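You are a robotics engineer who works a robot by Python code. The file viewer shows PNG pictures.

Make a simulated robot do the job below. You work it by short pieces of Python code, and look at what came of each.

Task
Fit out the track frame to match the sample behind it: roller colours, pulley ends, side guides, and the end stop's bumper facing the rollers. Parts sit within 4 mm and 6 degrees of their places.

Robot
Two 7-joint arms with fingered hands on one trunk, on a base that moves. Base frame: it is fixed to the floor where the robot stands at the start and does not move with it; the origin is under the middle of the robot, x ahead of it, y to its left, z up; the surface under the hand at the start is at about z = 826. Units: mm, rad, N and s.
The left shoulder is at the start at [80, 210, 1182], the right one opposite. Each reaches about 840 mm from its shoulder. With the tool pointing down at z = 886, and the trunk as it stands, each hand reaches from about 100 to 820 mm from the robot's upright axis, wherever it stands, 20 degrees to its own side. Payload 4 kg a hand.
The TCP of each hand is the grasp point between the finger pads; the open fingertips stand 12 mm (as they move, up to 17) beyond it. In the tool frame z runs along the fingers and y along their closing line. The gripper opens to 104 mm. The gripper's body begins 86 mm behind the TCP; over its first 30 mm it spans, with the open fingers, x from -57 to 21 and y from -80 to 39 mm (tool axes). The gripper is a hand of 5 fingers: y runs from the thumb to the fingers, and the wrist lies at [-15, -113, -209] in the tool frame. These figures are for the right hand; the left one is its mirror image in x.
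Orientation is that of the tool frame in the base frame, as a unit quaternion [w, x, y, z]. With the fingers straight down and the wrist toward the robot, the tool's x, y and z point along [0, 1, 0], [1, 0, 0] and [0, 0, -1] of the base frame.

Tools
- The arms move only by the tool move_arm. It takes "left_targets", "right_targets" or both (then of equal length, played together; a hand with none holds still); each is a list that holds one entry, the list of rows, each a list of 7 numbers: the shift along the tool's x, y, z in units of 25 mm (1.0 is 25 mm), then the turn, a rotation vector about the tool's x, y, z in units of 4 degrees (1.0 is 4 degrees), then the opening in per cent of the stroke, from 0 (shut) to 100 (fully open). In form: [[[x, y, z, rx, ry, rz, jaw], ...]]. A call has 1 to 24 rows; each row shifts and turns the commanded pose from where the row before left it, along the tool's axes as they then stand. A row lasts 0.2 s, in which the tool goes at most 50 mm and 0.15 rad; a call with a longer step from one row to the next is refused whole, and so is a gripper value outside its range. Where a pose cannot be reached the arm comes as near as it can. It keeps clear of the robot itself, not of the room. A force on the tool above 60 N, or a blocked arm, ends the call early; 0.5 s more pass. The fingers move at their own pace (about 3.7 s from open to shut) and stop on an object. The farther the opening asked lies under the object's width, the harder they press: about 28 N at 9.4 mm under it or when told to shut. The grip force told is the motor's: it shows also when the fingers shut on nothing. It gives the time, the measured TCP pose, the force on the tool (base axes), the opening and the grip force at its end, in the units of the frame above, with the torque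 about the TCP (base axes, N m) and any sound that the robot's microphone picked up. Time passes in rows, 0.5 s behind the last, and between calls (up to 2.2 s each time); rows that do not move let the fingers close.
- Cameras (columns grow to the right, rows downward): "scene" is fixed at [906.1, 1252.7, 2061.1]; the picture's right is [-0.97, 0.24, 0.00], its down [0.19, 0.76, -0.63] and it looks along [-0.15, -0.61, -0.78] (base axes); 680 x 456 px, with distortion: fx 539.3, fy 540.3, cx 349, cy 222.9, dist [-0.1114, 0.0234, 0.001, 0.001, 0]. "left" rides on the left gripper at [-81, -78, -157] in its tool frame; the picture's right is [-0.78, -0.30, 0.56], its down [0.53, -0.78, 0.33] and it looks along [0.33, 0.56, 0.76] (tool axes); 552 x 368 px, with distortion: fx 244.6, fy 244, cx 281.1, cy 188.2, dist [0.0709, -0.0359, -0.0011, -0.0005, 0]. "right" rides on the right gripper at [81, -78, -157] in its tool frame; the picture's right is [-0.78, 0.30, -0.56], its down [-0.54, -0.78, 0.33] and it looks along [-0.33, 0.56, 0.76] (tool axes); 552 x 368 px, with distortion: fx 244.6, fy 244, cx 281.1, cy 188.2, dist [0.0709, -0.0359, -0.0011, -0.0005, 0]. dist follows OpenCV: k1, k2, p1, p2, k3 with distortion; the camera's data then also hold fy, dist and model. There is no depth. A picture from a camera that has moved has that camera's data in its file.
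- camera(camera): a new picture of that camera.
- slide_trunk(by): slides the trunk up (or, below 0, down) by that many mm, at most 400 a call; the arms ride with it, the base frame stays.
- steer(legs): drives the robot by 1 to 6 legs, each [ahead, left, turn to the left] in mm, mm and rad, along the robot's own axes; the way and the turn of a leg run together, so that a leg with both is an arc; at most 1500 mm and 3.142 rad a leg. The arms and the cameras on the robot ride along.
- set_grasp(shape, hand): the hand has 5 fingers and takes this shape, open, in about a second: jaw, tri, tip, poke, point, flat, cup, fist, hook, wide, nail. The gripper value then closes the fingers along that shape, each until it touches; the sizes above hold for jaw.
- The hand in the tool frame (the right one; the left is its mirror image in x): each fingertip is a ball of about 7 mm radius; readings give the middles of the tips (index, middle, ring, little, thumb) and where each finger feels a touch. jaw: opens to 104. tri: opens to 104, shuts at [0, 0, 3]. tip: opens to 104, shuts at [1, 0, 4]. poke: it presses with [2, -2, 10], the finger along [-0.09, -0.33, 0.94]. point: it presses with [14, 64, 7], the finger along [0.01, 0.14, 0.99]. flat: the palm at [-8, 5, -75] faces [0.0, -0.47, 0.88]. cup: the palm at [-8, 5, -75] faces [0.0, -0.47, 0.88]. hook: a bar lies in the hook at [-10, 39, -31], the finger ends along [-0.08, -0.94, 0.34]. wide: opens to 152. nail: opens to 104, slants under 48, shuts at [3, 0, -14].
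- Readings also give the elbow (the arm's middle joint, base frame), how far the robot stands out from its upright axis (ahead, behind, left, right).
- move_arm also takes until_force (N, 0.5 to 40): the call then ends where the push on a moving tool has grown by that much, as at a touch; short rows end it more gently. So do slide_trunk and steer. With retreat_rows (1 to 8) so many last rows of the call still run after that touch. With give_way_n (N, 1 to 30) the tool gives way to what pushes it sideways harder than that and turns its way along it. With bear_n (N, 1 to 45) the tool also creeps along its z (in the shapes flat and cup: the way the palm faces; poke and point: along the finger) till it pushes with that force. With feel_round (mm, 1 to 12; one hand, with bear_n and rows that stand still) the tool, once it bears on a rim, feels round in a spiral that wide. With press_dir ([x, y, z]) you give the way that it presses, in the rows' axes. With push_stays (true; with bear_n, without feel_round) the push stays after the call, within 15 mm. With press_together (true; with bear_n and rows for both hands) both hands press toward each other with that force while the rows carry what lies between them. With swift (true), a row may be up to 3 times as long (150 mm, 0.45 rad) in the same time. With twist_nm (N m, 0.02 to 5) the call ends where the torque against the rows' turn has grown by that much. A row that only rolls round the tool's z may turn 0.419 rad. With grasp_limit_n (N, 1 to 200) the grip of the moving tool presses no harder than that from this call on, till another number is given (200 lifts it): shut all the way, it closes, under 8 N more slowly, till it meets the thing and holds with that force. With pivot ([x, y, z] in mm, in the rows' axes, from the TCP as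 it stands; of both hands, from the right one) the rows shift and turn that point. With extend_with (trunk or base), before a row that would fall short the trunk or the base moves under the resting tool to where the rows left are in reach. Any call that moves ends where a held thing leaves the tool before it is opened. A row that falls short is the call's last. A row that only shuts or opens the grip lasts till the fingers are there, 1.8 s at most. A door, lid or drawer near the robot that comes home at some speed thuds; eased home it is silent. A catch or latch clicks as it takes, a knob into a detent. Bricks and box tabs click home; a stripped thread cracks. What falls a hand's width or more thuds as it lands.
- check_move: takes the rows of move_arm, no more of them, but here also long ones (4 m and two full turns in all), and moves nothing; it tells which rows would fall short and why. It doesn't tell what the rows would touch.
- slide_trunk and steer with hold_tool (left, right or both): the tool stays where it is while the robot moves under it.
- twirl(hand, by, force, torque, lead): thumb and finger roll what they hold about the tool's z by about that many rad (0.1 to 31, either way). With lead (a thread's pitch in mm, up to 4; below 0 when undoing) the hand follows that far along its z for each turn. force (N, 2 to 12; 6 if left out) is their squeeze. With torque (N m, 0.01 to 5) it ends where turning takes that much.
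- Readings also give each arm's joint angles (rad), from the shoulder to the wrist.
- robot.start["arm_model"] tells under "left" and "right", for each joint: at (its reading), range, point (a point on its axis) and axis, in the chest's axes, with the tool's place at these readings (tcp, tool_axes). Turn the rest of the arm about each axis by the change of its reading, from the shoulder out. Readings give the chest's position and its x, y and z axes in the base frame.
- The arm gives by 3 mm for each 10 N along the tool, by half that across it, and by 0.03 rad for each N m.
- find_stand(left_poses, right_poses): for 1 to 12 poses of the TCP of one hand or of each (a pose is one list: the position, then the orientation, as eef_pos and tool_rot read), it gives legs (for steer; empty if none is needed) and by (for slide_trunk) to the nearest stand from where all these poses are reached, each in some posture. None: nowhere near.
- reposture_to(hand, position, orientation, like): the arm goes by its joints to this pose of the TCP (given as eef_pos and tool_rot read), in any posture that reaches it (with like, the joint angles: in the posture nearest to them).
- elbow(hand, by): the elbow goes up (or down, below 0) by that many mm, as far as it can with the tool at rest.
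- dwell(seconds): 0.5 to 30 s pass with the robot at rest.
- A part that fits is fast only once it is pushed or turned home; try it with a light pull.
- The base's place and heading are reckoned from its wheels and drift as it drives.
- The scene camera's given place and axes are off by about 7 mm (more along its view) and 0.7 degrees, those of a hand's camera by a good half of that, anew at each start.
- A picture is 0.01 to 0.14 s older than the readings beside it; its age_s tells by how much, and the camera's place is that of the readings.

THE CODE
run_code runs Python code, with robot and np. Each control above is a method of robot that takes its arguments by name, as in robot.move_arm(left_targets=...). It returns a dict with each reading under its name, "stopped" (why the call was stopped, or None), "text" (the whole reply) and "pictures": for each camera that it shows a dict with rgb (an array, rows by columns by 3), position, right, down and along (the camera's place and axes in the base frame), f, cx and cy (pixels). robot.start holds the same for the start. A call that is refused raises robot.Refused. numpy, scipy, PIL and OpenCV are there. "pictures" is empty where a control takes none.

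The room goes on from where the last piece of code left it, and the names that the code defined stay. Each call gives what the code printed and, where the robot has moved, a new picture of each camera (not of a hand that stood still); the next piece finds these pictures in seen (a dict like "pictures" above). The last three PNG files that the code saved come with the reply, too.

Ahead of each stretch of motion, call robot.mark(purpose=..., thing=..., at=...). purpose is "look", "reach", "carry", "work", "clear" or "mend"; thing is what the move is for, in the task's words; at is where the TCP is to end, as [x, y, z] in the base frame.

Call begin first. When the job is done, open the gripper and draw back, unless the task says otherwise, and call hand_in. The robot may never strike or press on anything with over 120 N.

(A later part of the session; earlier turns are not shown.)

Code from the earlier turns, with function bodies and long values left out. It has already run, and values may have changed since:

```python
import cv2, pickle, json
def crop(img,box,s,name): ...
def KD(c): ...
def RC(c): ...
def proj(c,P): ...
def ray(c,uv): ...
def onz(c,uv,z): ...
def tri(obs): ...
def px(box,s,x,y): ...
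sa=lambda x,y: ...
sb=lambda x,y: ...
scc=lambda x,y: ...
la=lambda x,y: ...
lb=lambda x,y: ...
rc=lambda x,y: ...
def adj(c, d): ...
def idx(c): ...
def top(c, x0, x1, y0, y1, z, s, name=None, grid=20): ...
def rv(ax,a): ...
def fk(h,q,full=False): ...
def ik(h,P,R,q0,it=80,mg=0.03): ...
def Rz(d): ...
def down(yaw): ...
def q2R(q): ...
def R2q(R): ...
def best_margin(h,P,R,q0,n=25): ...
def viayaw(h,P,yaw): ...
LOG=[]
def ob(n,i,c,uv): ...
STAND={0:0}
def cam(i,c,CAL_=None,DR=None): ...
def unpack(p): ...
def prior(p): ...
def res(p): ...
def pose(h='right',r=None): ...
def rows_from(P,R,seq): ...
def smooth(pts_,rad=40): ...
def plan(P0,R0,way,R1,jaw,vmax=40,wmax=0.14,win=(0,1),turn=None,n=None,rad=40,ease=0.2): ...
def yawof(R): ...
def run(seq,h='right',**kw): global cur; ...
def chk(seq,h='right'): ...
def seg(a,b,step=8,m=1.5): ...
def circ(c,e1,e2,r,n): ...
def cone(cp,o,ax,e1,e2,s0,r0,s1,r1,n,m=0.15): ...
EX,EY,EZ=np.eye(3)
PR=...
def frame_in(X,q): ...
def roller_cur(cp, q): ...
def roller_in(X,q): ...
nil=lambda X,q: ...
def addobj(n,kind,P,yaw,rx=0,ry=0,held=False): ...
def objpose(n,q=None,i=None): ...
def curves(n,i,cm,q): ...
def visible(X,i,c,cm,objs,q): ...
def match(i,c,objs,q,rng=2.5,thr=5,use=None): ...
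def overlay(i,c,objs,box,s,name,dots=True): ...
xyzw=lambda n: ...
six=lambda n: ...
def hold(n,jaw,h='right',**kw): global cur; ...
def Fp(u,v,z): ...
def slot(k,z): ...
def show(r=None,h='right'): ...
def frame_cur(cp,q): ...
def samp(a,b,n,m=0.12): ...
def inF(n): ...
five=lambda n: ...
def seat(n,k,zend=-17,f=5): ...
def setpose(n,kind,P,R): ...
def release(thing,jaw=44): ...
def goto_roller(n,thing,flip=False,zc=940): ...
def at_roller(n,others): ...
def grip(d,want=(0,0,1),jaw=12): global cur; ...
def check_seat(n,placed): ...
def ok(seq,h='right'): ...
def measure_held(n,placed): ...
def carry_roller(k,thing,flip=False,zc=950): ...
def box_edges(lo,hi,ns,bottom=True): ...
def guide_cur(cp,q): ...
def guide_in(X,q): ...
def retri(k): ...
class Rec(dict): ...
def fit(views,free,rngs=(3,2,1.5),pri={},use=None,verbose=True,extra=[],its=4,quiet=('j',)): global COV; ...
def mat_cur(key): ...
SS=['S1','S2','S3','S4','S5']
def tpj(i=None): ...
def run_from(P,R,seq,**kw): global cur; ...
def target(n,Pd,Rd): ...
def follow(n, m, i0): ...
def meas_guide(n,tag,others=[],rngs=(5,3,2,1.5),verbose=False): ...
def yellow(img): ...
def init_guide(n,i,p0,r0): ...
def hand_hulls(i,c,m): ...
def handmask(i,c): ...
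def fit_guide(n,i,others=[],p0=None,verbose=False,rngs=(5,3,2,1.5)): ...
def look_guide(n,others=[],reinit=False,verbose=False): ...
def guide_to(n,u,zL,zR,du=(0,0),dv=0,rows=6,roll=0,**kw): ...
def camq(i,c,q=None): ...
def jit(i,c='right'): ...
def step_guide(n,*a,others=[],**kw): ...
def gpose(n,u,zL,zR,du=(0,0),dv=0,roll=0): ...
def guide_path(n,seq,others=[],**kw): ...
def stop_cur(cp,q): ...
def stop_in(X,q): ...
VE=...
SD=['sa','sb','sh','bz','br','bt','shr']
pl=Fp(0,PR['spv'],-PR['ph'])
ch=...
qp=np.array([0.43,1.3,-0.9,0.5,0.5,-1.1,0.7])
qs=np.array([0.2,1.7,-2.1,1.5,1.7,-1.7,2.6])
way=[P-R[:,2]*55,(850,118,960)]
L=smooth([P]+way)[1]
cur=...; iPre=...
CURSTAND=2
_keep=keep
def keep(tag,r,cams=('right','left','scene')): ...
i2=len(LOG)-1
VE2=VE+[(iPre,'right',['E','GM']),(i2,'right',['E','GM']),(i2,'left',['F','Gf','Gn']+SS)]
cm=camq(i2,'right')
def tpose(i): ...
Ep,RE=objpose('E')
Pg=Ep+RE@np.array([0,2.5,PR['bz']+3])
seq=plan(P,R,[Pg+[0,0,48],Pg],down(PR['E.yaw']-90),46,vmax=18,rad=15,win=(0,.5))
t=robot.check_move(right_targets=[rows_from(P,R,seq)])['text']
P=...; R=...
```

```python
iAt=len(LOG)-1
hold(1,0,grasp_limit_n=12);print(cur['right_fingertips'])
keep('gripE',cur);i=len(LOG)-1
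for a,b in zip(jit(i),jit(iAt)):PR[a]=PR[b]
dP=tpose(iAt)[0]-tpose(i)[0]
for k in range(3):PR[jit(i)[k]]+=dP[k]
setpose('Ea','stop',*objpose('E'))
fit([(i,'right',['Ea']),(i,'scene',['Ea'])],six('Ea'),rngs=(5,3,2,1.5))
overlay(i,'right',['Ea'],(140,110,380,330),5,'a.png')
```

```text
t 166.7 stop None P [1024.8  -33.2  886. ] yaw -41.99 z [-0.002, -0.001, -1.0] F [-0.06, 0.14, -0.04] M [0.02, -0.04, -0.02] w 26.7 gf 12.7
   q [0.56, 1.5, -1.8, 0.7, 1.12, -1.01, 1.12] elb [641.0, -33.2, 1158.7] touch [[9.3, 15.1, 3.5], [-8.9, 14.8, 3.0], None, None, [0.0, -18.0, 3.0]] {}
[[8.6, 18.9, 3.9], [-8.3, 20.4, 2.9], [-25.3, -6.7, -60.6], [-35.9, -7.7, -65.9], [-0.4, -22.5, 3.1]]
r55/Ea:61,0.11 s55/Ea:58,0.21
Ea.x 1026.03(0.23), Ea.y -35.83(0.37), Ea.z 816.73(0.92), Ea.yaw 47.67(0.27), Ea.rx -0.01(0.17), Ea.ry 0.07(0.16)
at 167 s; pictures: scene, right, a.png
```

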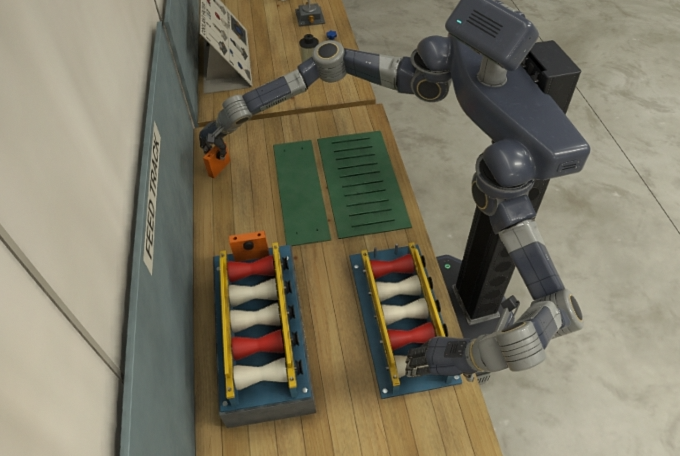

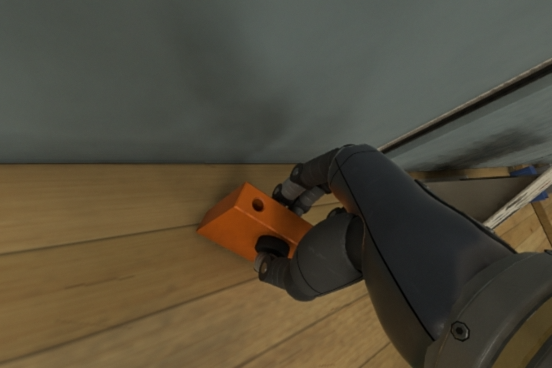

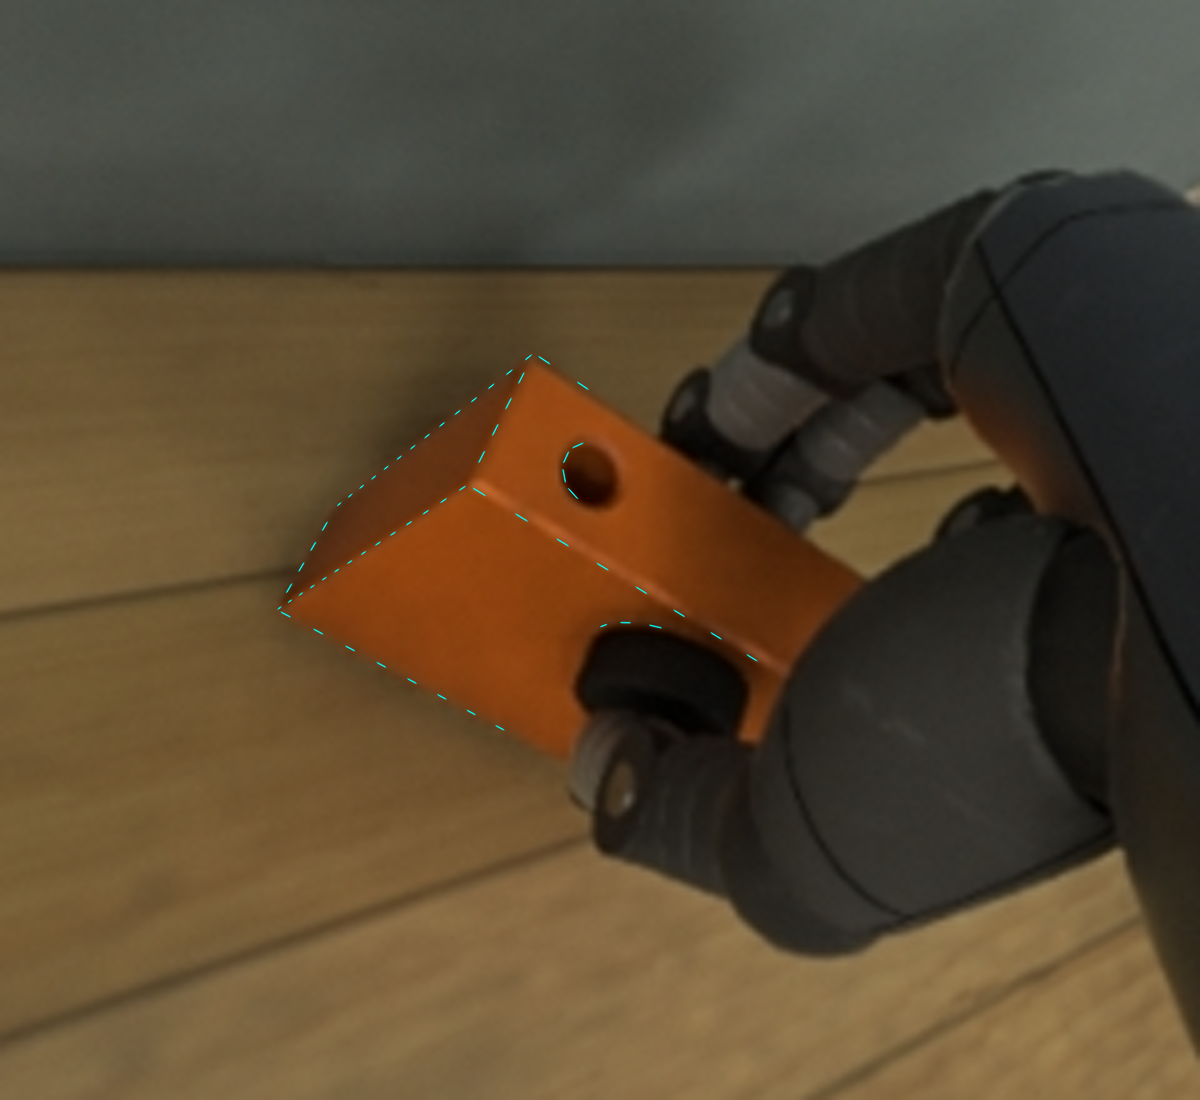

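```python
iG=len(LOG)-1
robot.mark(purpose='carry',thing='end stop',at=(pl+[0,2.5,70]).tolist())
P,R=tpj();way=[P+[0,0,60],(786,289,968)];L=smooth([P]+way)[1]
seq=plan(P,R,way,down(-74.8),0,vmax=32,win=(40/L,1),rad=30)
t=robot.check_move(right_targets=[rows_from(P,R,seq)])['text'];print(t[:60])
if 'every row' in t:
    run_from(P,R,seq);keep('carryE',cur)
    t=cur.get('right_touch')
    if not cur['stopped'] and t and all(t[k] is not None for k in(0,1,4)):
        cur=robot.steer(legs=[[-176,220,-0.332]]);show();print(cur['robot x, y, heading'])
        CURSTAND=3;PR.update(d3x=0.,d3y=0.,d3a=0.);keep('stand3',cur);i=len(LOG)-1
        follow('Ea','Eh',iG);OO=['F','Gf','Gn']+SS
        overlay(i,'right',OO+['Eh','RM','GM'],(0,0,552,368),2.5,'a.png');overlay(i,'left',OO+['Eh'],(150,0,552,220),3,'b.png')
```

```text
every row is in reach
right fingertips at the last pose, as 
t 170.8 stop None P [787.5 289.7 970.2] yaw -74.83 z [-0.004, 0.001, -1.0] F [-0.3, -0.8, -2.0] M [-0.01, 0.01, -0.01] w 25.4 gf 12.2
   q [0.04, 1.86, -1.9, 1.41, 1.59, -1.86, 2.59] elb [676.4, 114.0, 1268.8] touch [[9.2, 14.5, 4.3], [-8.8, 15.3, 4.2], None, None, [0.6, -16.7, 3.0]] {}
t 173.2 stop None P [600.9 379.4 972.1] yaw -93.78 z [0.002, -0.0, -1.0] F [0.3, -0.2, -1.1] M [-0.01, 0.04, 0.0] w 25.8 gf 11.9
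   q [0.04, 1.86, -1.9, 1.41, 1.58, -1.86, 2.6] elb [441.1, 243.7, 1268.0] touch [[8.4, 15.0, 3.9], [-8.8, 14.7, 4.0], None, None, [-0.9, -17.0, 3.7]] {}
[173.4, 589.1, -0.318]
at 173 s; pictures: scene, right, left, a.png, b.png
```

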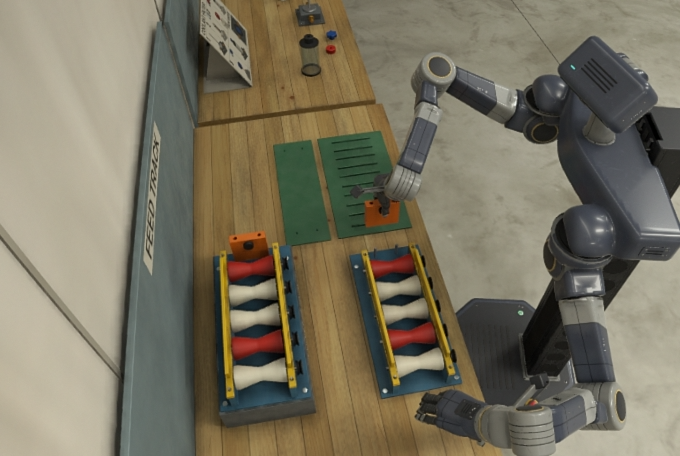

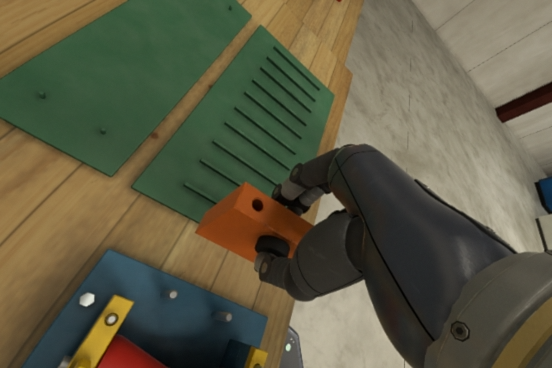

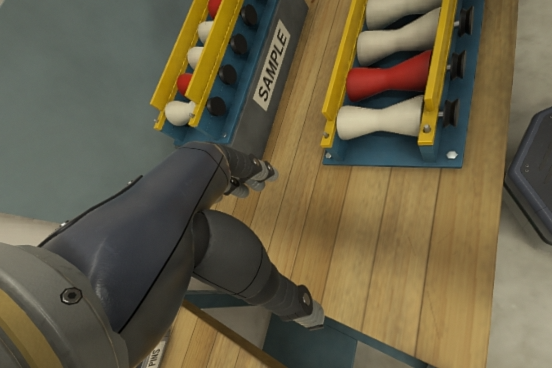

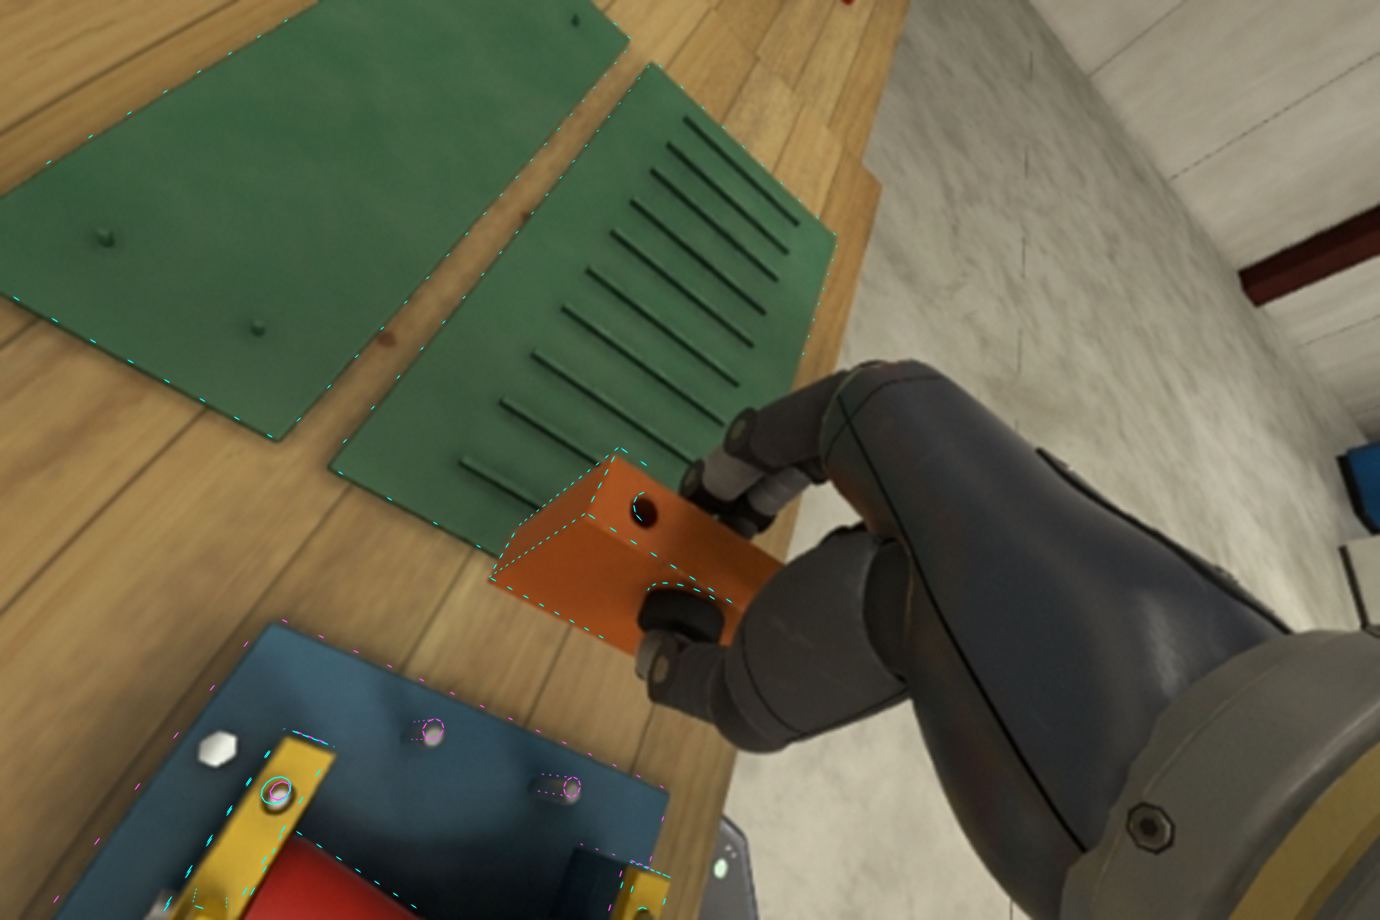

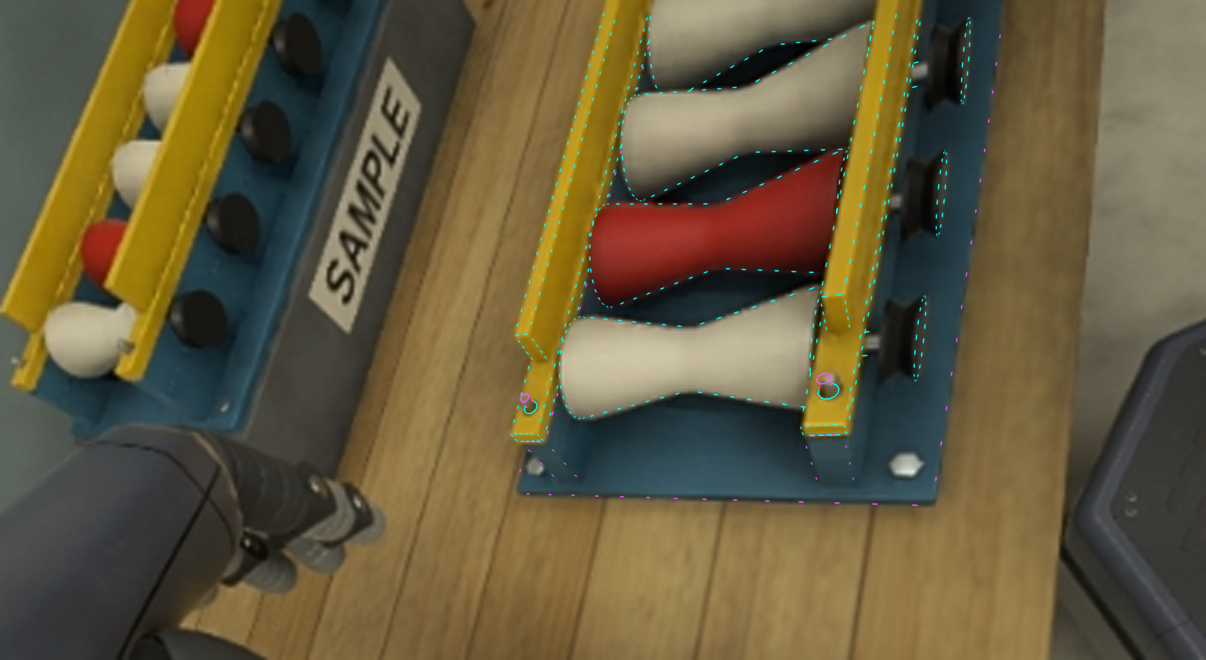

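```python
EPOLY=[px((0,0),2.5,*p) for p in[(678,490),(685,462),(720,420),(745,402),(830,368),(880,355),(940,360),(1385,615),(1385,920),(1030,920),(935,770),(905,700),(800,745),(755,755),(715,730),(650,705),(633,665),(640,630),(665,625),(728,640),(750,595),(790,555),(775,525),(750,538),(715,515)]]
LOG[i]['poly']=EPOLY;LOG[iG]['poly']=EPOLY;i3=i
fit([(i,'right',OO+['Eh','RM','GM']),(i,'left',OO)],['d3x','d3y','d3a']+jit(i)+jit(i,'left'),use=OO+['RM','GM'],rngs=(4,3,2,1.5))
_hm=handmask
def handmask(i,c):
    if c=='scene' and LOG[i].get('poly') is EPOLY:
        m=np.zeros((456,680),np.uint8);P,R=tpj(i);cm=camq(i,c)
        for a,b,w in[((0,-22,3),(0,-35,-40),22),((0,-35,-40),(-15,-60,-130),55),((-15,20,-60),(-15,-60,-130),70),((-15,-60,-130),(-15,-113,-209),80),((-15,-70,-150),(81,-78,-157),25),((81,-78,-157),(85,-85,-168),50)]:
            uv=proj(cm,np.array([a,b])@R.T+P);dist=(np.array(b)@R.T+P-cm['position'])@cm['along']
            cv2.line(m,tuple(uv[0].round().astype(int).tolist()),tuple(uv[1].round().astype(int).tolist()),1,int(w*540/dist)+1)
        return m
    return _hm(i,c)
def rep_stop(n):
    p,r=inF(n);print('base',p-[0,PR['spv'],-PR['ph']],'holes',[(p+s*30*r[:,0]-[s*30,PR['spv'],PR['sph']-PR['ph']]) for s in(1,-1)],'yaw %.2f rx %.2f ry %.2f'%(PR[n+'.yaw']-PR['F.yaw'],PR[n+'.rx'],PR[n+'.ry']))
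    P,R=tpj();print('   in tool',R.T@(objpose(n)[0]+objpose(n)[1][:,2]*67-P))
fit([(i,'right',OO+['Eh'])],six('Eh'),use=['Eh'],rngs=(4,3,2,1.5));rep_stop('Eh')
fit([(i,'right',OO+['Eh']),(i,'scene',OO+['Eh'])],six('Eh'),use=['Eh'],rngs=(2,1.5));rep_stop('Eh')
overlay(i,'right',OO+['Eh'],(60,160,330,368),4.5,'a.png');overlay(i,'scene',OO+['Eh'],(345,170,425,270),11,'b.png')
P,R=tpj(iG);print('at grip',R.T@(objpose('E')[0]+[0,0,67]-P))
```

```text
r57/F:73,0.39 r57/Gf:38,0.62 r57/Gn:10,0.59 r57/S1:10,0.54 r57/RM:43,0.22 r57/GM:38,0.18 l57/F:76,0.18 l57/Gf:133,0.15 l57/Gn:119,0.26 l57/S2:17,0.20 l57/S3:66,0.31 l57/S4:66,0.26 l57/S5:70,0.24
d3x -0.36(0.61), d3y -1.42(0.52), d3a -0.26(0.04), j57right0 0.83(0.55), j57right1 -0.33(0.52), j57right2 0.21(0.29), j57right3 0.01(0.04), j57right4 -0.01(0.05), j57right5 -0.04(0.04), j57left0 -0.83(0.55), j57left1 0.33(0.52), j57left2 -0.91(0.30), j57left3 -0.00(0.04), j57left4 0.00(0.04), j57left5 -0.01(0.04)
r57/Eh:78,0.10
Eh.x 601.25(0.21), Eh.y 374.29(0.31), Eh.z 898.35(0.89), Eh.yaw -3.40(0.25), Eh.rx 0.52(0.18), Eh.ry -0.60(0.17)
base [  0.9 -59.6  74.9] holes [array([  0.9, -59.4,  32. ]), array([  0.9, -59.8,  31.4])] yaw 0.36 rx 0.52 ry -0.60
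   in tool [-1.  4.  7.]
r57/Eh:79,0.13 s57/Eh:69,0.17
Eh.x 601.47(0.19), Eh.y 374.88(0.27), Eh.z 900.39(0.66), Eh.yaw -3.52(0.25), Eh.rx 0.20(0.15), Eh.ry -0.35(0.16)
base [  1. -59.  77.] holes [array([  1. , -58.8,  33.9]), array([  1. , -59.1,  33.5])] yaw 0.23 rx 0.20 ry -0.35
   in tool [-0.5  3.   4.9]
at grip [0.2 3.2 2.8]
at 173 s; pictures: a.png, b.png
```

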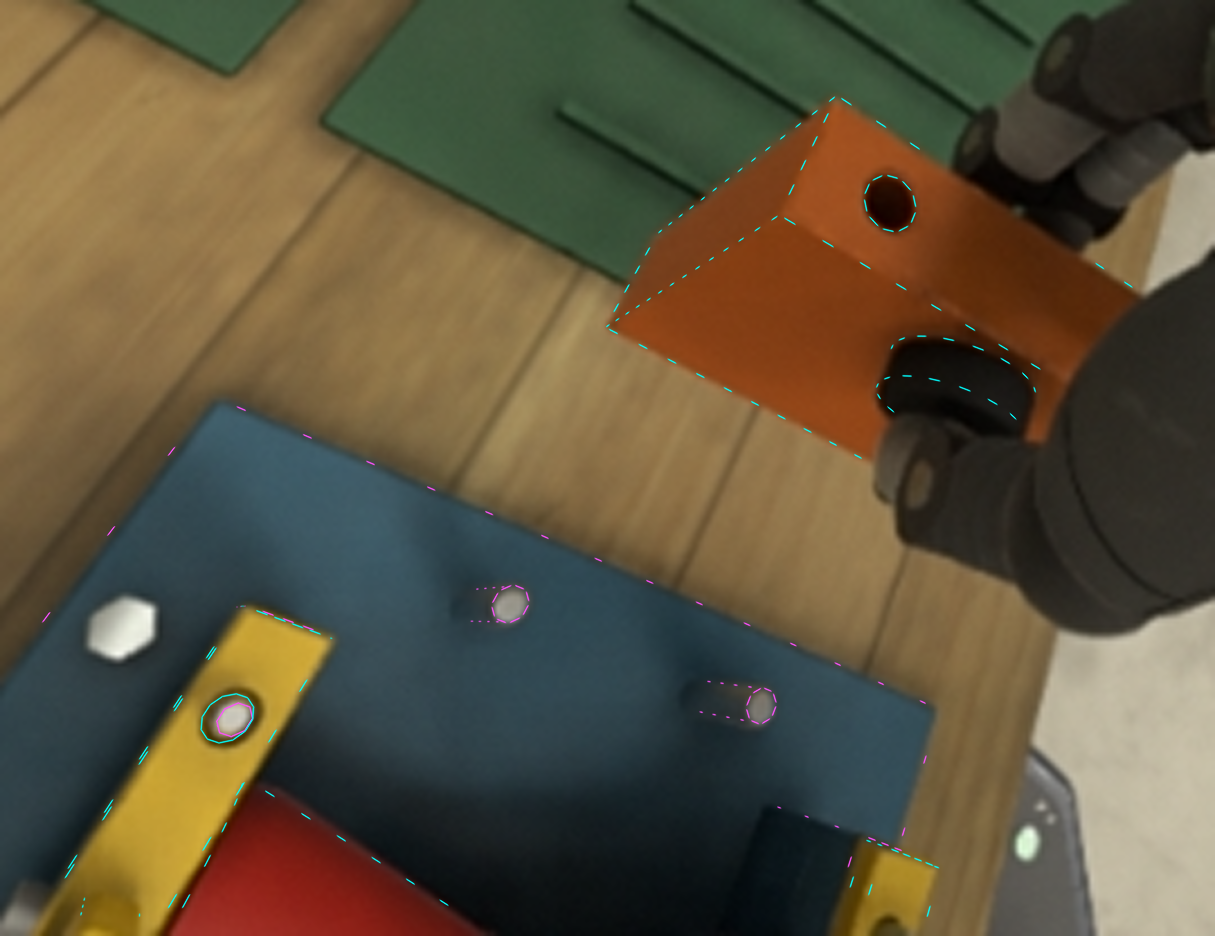

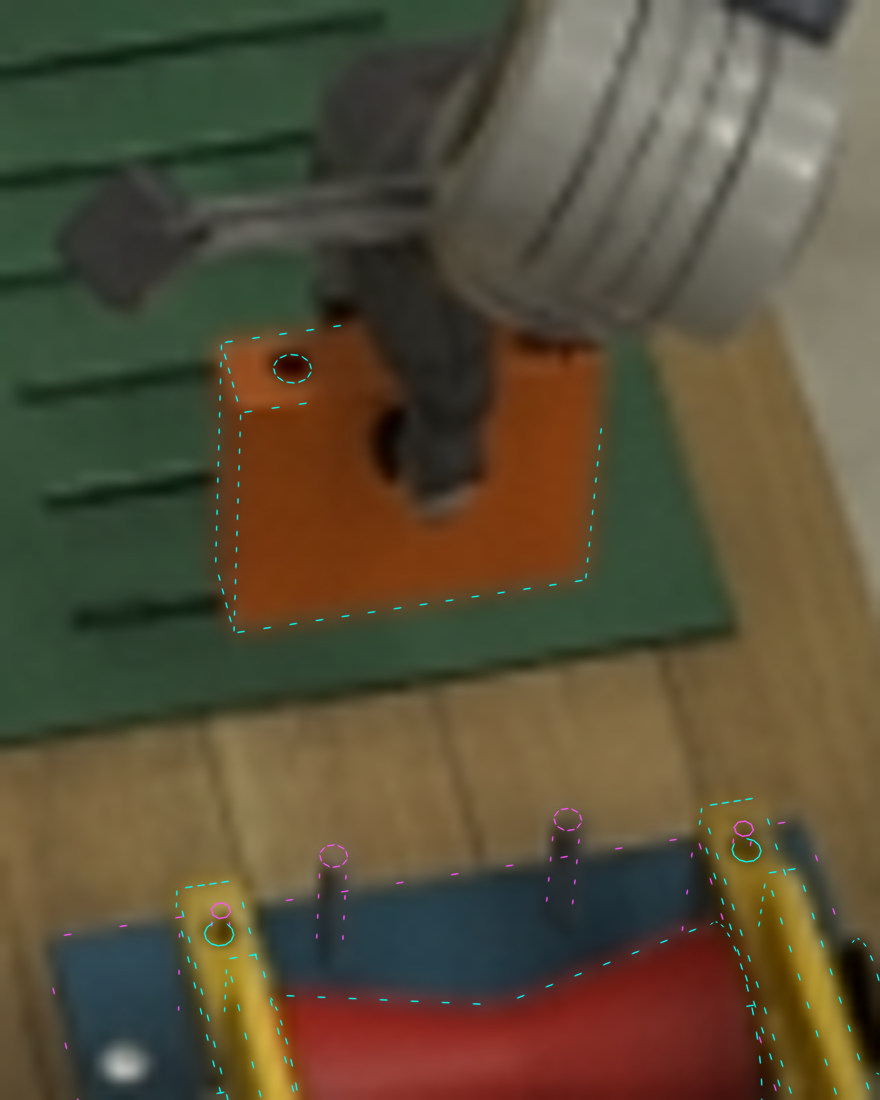

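```python
def spose(n,z,du=0,dv=0): return target(n,Fp(du,-205.3+dv,z-PR['ph']),objpose('F')[1])+(0,)
def stop_path(n,seq,**kw):
    i0=len(LOG)-1;run_from(*tpj(),seq,**kw);keep('e',cur);i=len(LOG)-1;LOG[i]['poly']=EPOLY
    follow(n,'tmp',i0)
    fit([(i,'right',OO+['tmp','RM','GM'])],jit(i),use=['F','S1','RM','GM'],rngs=(4,3,2,1.5),pri={k:(0,1.5) for k in jit(i)[:3]})
    follow(n,n,i0)
    fit([(i,'right',OO+[n]),(i,'scene',OO+[n])],six(n),use=[n],rngs=(3,2,1.5));rep_stop(n)
    overlay(i,'right',OO+[n],(60,120,330,368),4,'a.png');overlay(i,'scene',OO+[n],(345,190,425,290),10,'b.png');return i
P1,R1,_=spose('Eh',48);P,R=tpj()
seq=plan(P,R,[P1+[0,0,22],P1],R1,0,vmax=14,rad=20)
t=robot.check_move(right_targets=[rows_from(P,R,seq+[spose('Eh',-3)])])['text'];print(t[:160])
if 'every row' in t: i=stop_path('Eh',seq)
```

```text
every row is in reach
right fingertips at the last pose, as now bent (base frame): [[612.0, 418.0, 887.0], [594.0, 418.0, 887.0], [580.0, 443.0, 957.0], [568.0,
t 175.1 stop None P [604.3 437.9 940.2] yaw -93.90 z [-0.002, 0.0, -1.0] F [0.0, -0.9, -1.3] M [0.01, -0.03, -0.01] w 25.7 gf 11.7
   q [-0.16, 1.8, -1.99, 1.29, 1.63, -1.83, 2.68] elb [464.4, 299.4, 1250.4] touch [[7.2, 16.1, 3.6], [-8.6, 13.9, 3.5], None, None, [0.6, -16.8, 3.5]] {}
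r58/F:33,0.65 r58/S1:49,0.57 r58/RM:46,0.13 r58/GM:31,0.25
j58right0 1.24(0.23), j58right1 0.80(0.17), j58right2 -1.13(0.25), j58right3 0.04(0.04), j58right4 0.04(0.04), j58right5 -0.02(0.02)
r58/Eh:79,0.14 s58/Eh:61,0.37
Eh.x 604.51(0.20), Eh.y 433.30(0.30), Eh.z 868.97(0.76), Eh.yaw -5.89(0.25), Eh.rx 0.34(0.17), Eh.ry -0.40(0.16)
base [ 0.2 -0.5 45.6] holes [array([ 0.2, -1.6,  2.5]), array([0.3, 0.6, 2.1])] yaw -2.13 rx 0.34 ry -0.40
   in tool [-1.5  4.4  3.1]
at 175 s; pictures: scene, right, a.png, b.png
```

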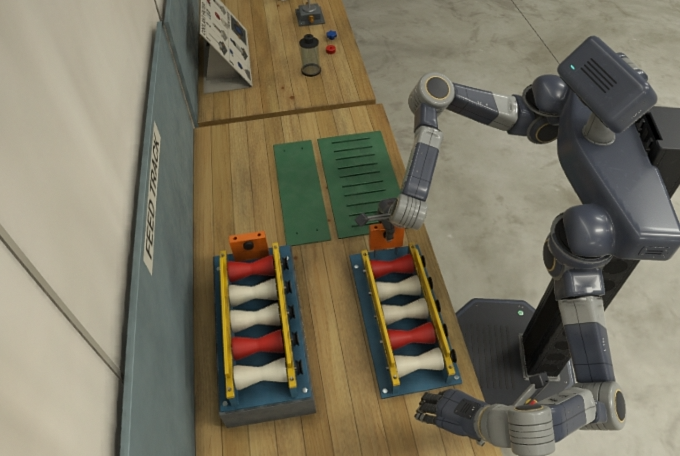

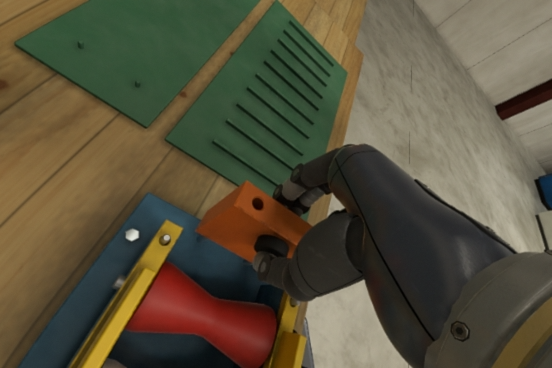

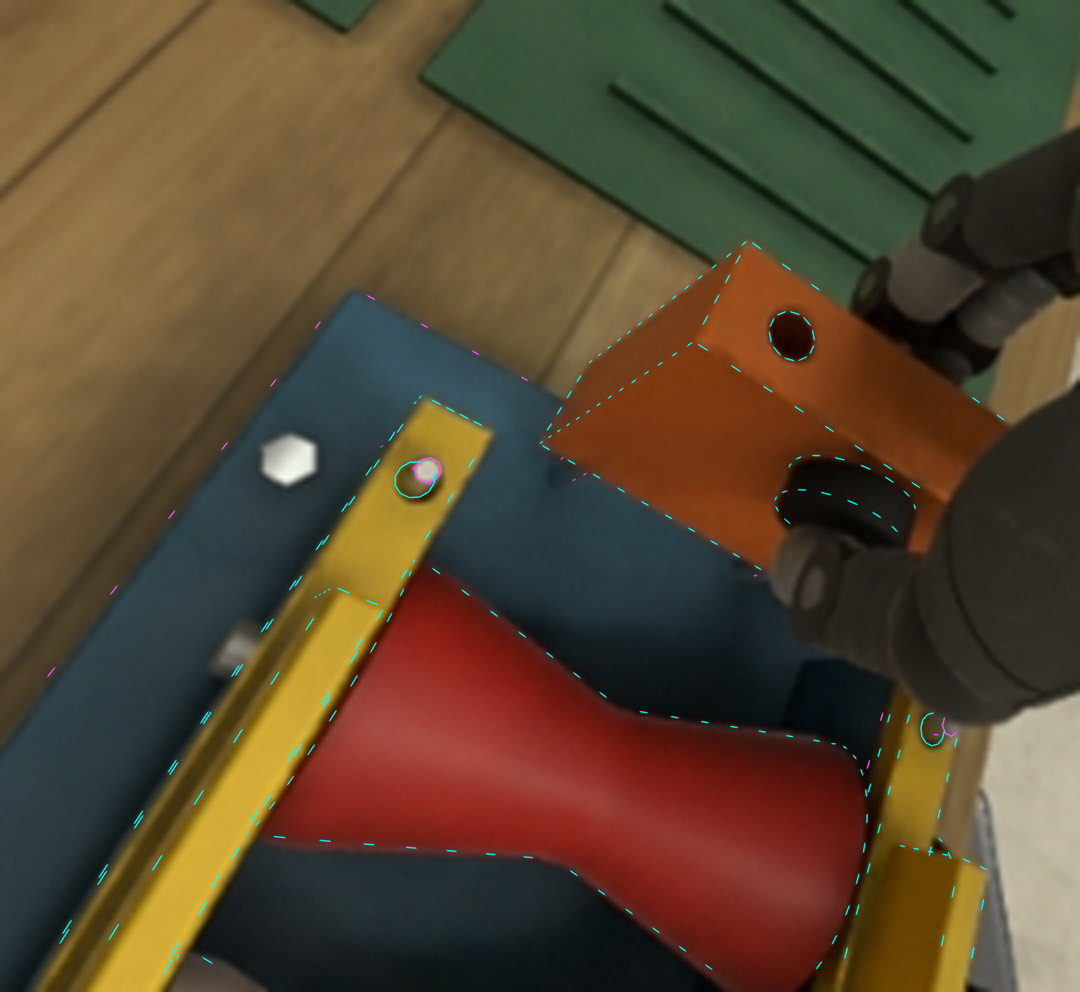

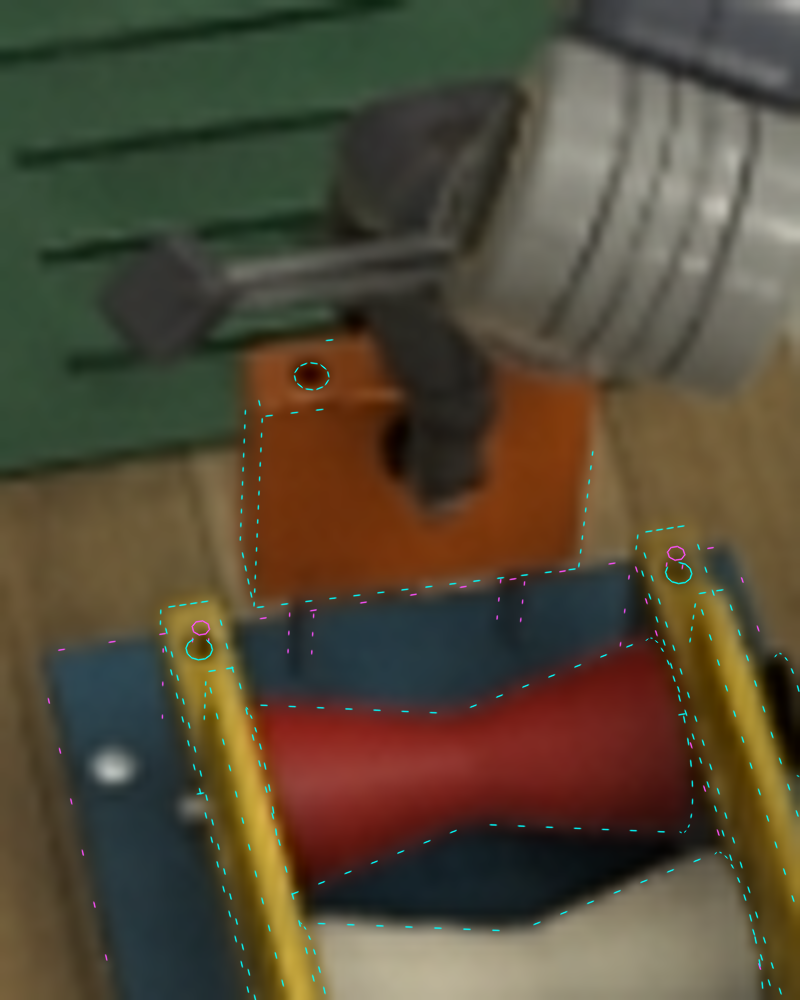

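```python
for use in(['F','S1','Gf','Gn'],['F','Gf','Gn'],['F','S1','Gf','Gn','RM','GM']):
    fit([(i,'right',OO+['Eh','RM','GM'])],jit(i),use=use,rngs=(2,1.5,1.5),pri={**{k:(0,1.5) for k in jit(i)[:3]},**{k:(0,.15) for k in jit(i)[3:]}})
    P,R=tpj()
    def ex(q):
        p,r=objpose('Eh',q);return (R.T@(p+r[:,2]*67-P)-[-.3,3.1,4.3])/[1,.7,.5]
    fit([(i,'right',OO+['Eh'])],six('Eh'),use=['Eh'],rngs=(2,1.5),extra=[ex],verbose=False);rep_stop('Eh')
print(cur['right_fingertips'])
```

```text
r58/F:35,0.55 r58/Gf:69,0.40 r58/Gn:33,0.36 r58/S1:51,0.32
j58right0 2.77(0.30), j58right1 0.37(0.45), j58right2 0.30(0.25), j58right3 0.10(0.11), j58right4 0.19(0.08), j58right5 -0.07(0.06)
base [ 0.9 -0.7 46.3] holes [array([ 0.8, -1.9,  3.1]), array([0.9, 0.4, 2.9])] yaw -2.23 rx 0.50 ry -0.24
   in tool [-2.2  4.6  3.8]
r58/F:37,0.65 r58/Gf:69,0.37 r58/Gn:33,0.46
j58right0 2.73(0.30), j58right1 0.25(0.46), j58right2 0.01(0.28), j58right3 0.11(0.12), j58right4 0.18(0.08), j58right5 -0.10(0.06)
base [ 0.8 -0.8 46. ] holes [array([ 0.8, -2. ,  2.8]), array([0.9, 0.4, 2.6])] yaw -2.24 rx 0.52 ry -0.23
   in tool [-2.2  4.5  3.8]
r58/F:36,0.52 r58/Gf:68,0.31 r58/Gn:32,0.41 r58/S1:50,0.38 r58/RM:46,0.19 r58/GM:31,0.15
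j58right0 3.35(0.19), j58right1 0.01(0.16), j58right2 -0.24(0.18), j58right3 0.21(0.04), j58right4 0.34(0.05), j58right5 -0.09(0.02)
base [ 0.8 -0.7 45.8] holes [array([ 0.8, -1.9,  2.5]), array([0.8, 0.5, 2.5])] yaw -2.23 rx 0.62 ry -0.07
   in tool [-2.7  4.3  3.8]
[[7.8, 19.1, 5.0], [-9.0, 19.0, 4.1], [-25.4, -4.1, -65.8], [-37.1, -5.8, -70.4], [-0.1, -21.7, 3.7]]
at 175 s; pictures: none, as the robot has not moved
```

```python
PR['Eh.rx']=0.35;PR['Eh.ry']=-0.2
seq=[spose('Eh',z,du=.3,dv=-.2) for z in(45.5,45,44,42.5,41,39,36,33)]
i=stop_path('Eh',seq,until_force=3.5)
```

```text
t 177.5 stop None P [603.7 438.5 929.1] yaw -91.83 z [-0.012, -0.008, -1.0] F [0.0, 0.3, -1.0] M [0.06, -0.01, 0.0] w 24.9 gf 12.0
   q [-0.17, 1.77, -2.0, 1.29, 1.6, -1.82, 2.66] elb [467.0, 303.1, 1244.3] touch [[8.1, 13.6, 3.9], [-8.4, 14.5, 3.6], None, None, [0.2, -17.9, 2.2]] {}
r59/F:31,0.60 r59/S1:45,0.59 r59/RM:46,0.11 r59/GM:30,0.26
j59right0 2.86(0.23), j59right1 0.33(0.16), j59right2 -0.12(0.28), j59right3 0.07(0.04), j59right4 -0.02(0.05), j59right5 0.05(0.02)
r59/Eh:74,0.17 s59/Eh:56,0.25
Eh.x 603.60(0.20), Eh.y 434.23(0.31), Eh.z 858.55(0.77), Eh.yaw -2.87(0.26), Eh.rx -0.41(0.16), Eh.ry 0.67(0.16)
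base [-0.7  0.4 35.1] holes [array([-0.7,  0.9, -8.5]), array([-0.7, -0.1, -7.8])] yaw 0.89 rx -0.41 ry 0.67
   in tool [-2.3  2.8  3.5]
at 178 s; pictures: scene, right, a.png, b.png
```

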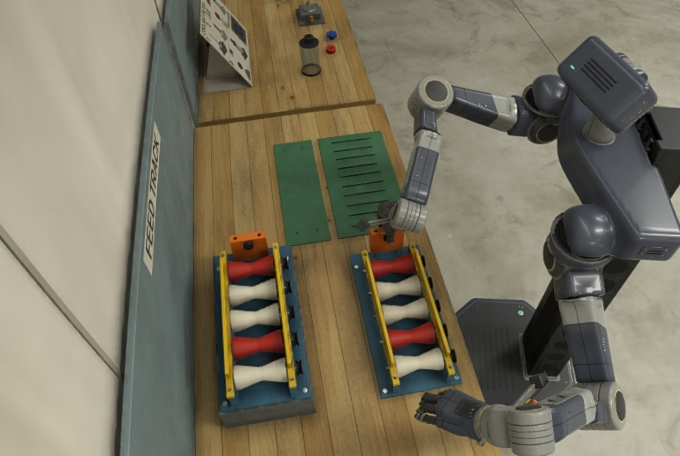

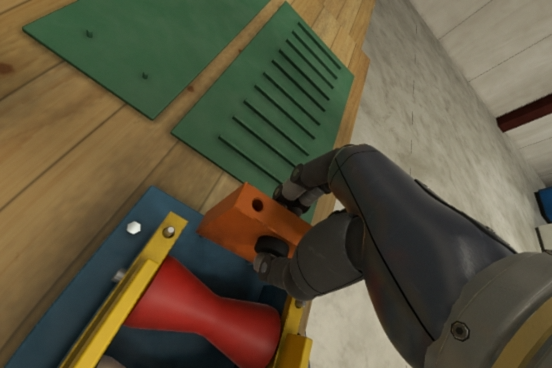

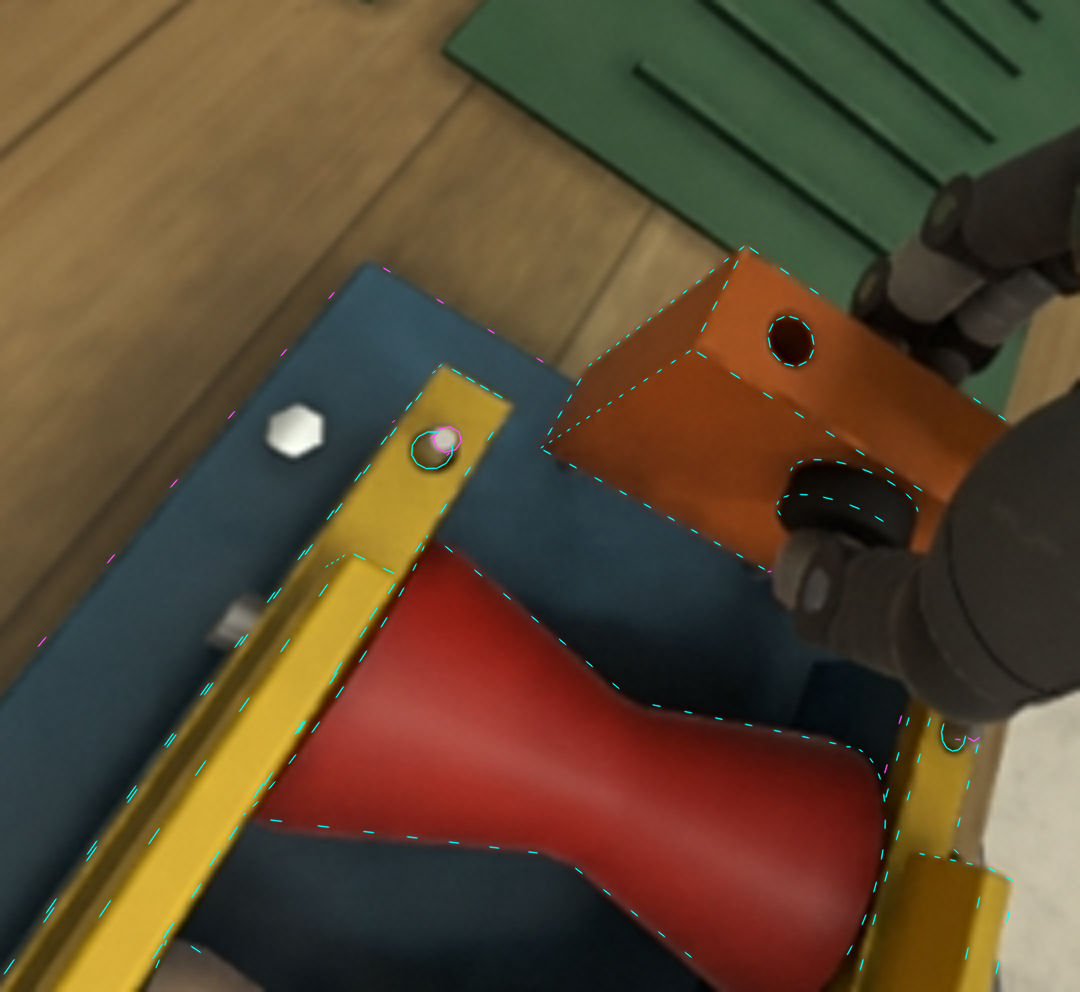

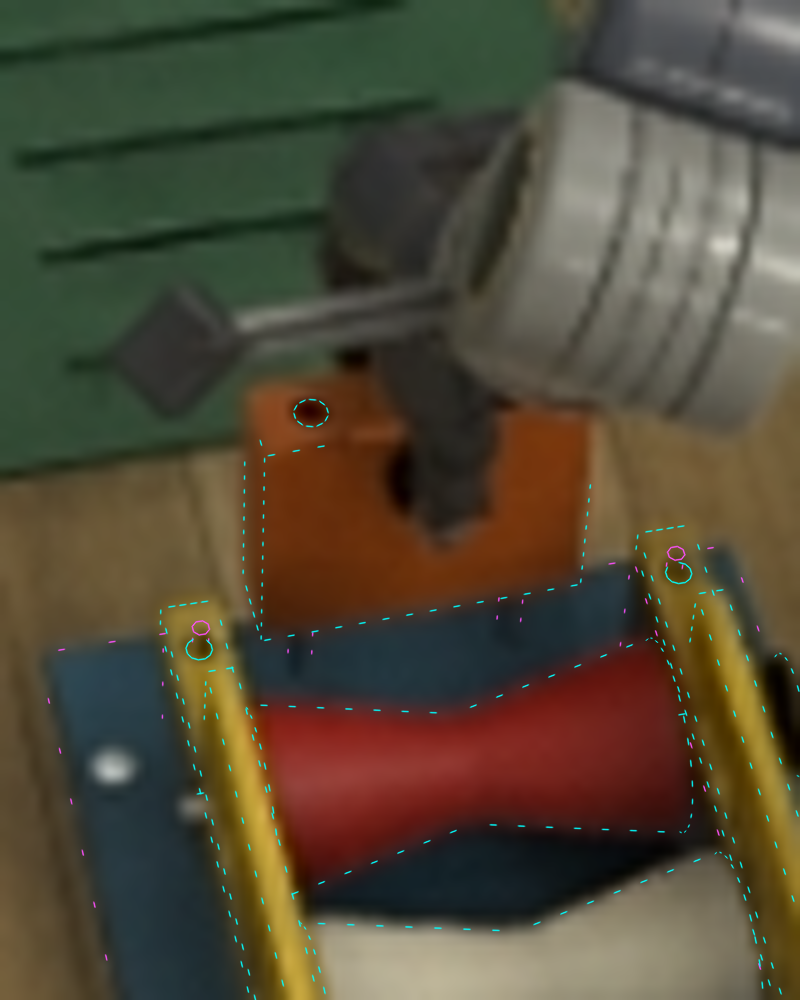

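```python
PR['Eh.yaw']-=0.4
seq=[spose('Eh',z,du=-.2,dv=0) for z in(33,29,25,21,17,13,9,6,3.5,1.5,0,-1.5,-3,-4.5)]
i=stop_path('Eh',seq,until_force=6)
```

```text
t 180.8 stop stopped in row 14 (right hand): the force on the tool changed by as much as was asked; the commanded pose now lies on the row's line, as far along as the tool got P [603.8 437.2 895.3] yaw -92.75 z [0.0, -0.0, -1.0] F [-0.3, 1.4, -0.5] M [0.02, 0.0, -0.07] w 24.2 gf 12.3
   q [-0.18, 1.71, -2.04, 1.28, 1.57, -1.75, 2.7] elb [471.3, 304.0, 1226.7] touch [[8.8, 14.3, 3.6], [-8.8, 14.1, 5.0], None, None, [-0.1, -18.5, 3.2]] {'stopped in row 14 (right hand)': "the force on the tool changed by as much as was asked; the commanded pose now lies on the row's line, as far along as the tool got"}
r60/F:35,0.47 r60/S1:42,0.61 r60/RM:40,0.15 r60/GM:23,0.31
j60right0 1.40(0.18), j60right1 -0.75(0.14), j60right2 -0.14(0.24), j60right3 -0.05(0.04), j60right4 0.05(0.05), j60right5 -0.03(0.02)
r60/Eh:78,0.14 s60/Eh:59,0.29
Eh.x 603.78(0.20), Eh.y 433.46(0.32), Eh.z 823.55(0.82), Eh.yaw -3.75(0.24), Eh.rx -0.09(0.18), Eh.ry 0.00(0.17)
base [-0.5 -0.4  0.1] holes [array([ -0.5,  -0.4, -43.1]), array([ -0.5,  -0.4, -43.1])] yaw 0.00 rx -0.09 ry 0.00
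   in tool [-1.6  1.5  4.6]
at 181 s; pictures: scene, right, a.png, b.png
```

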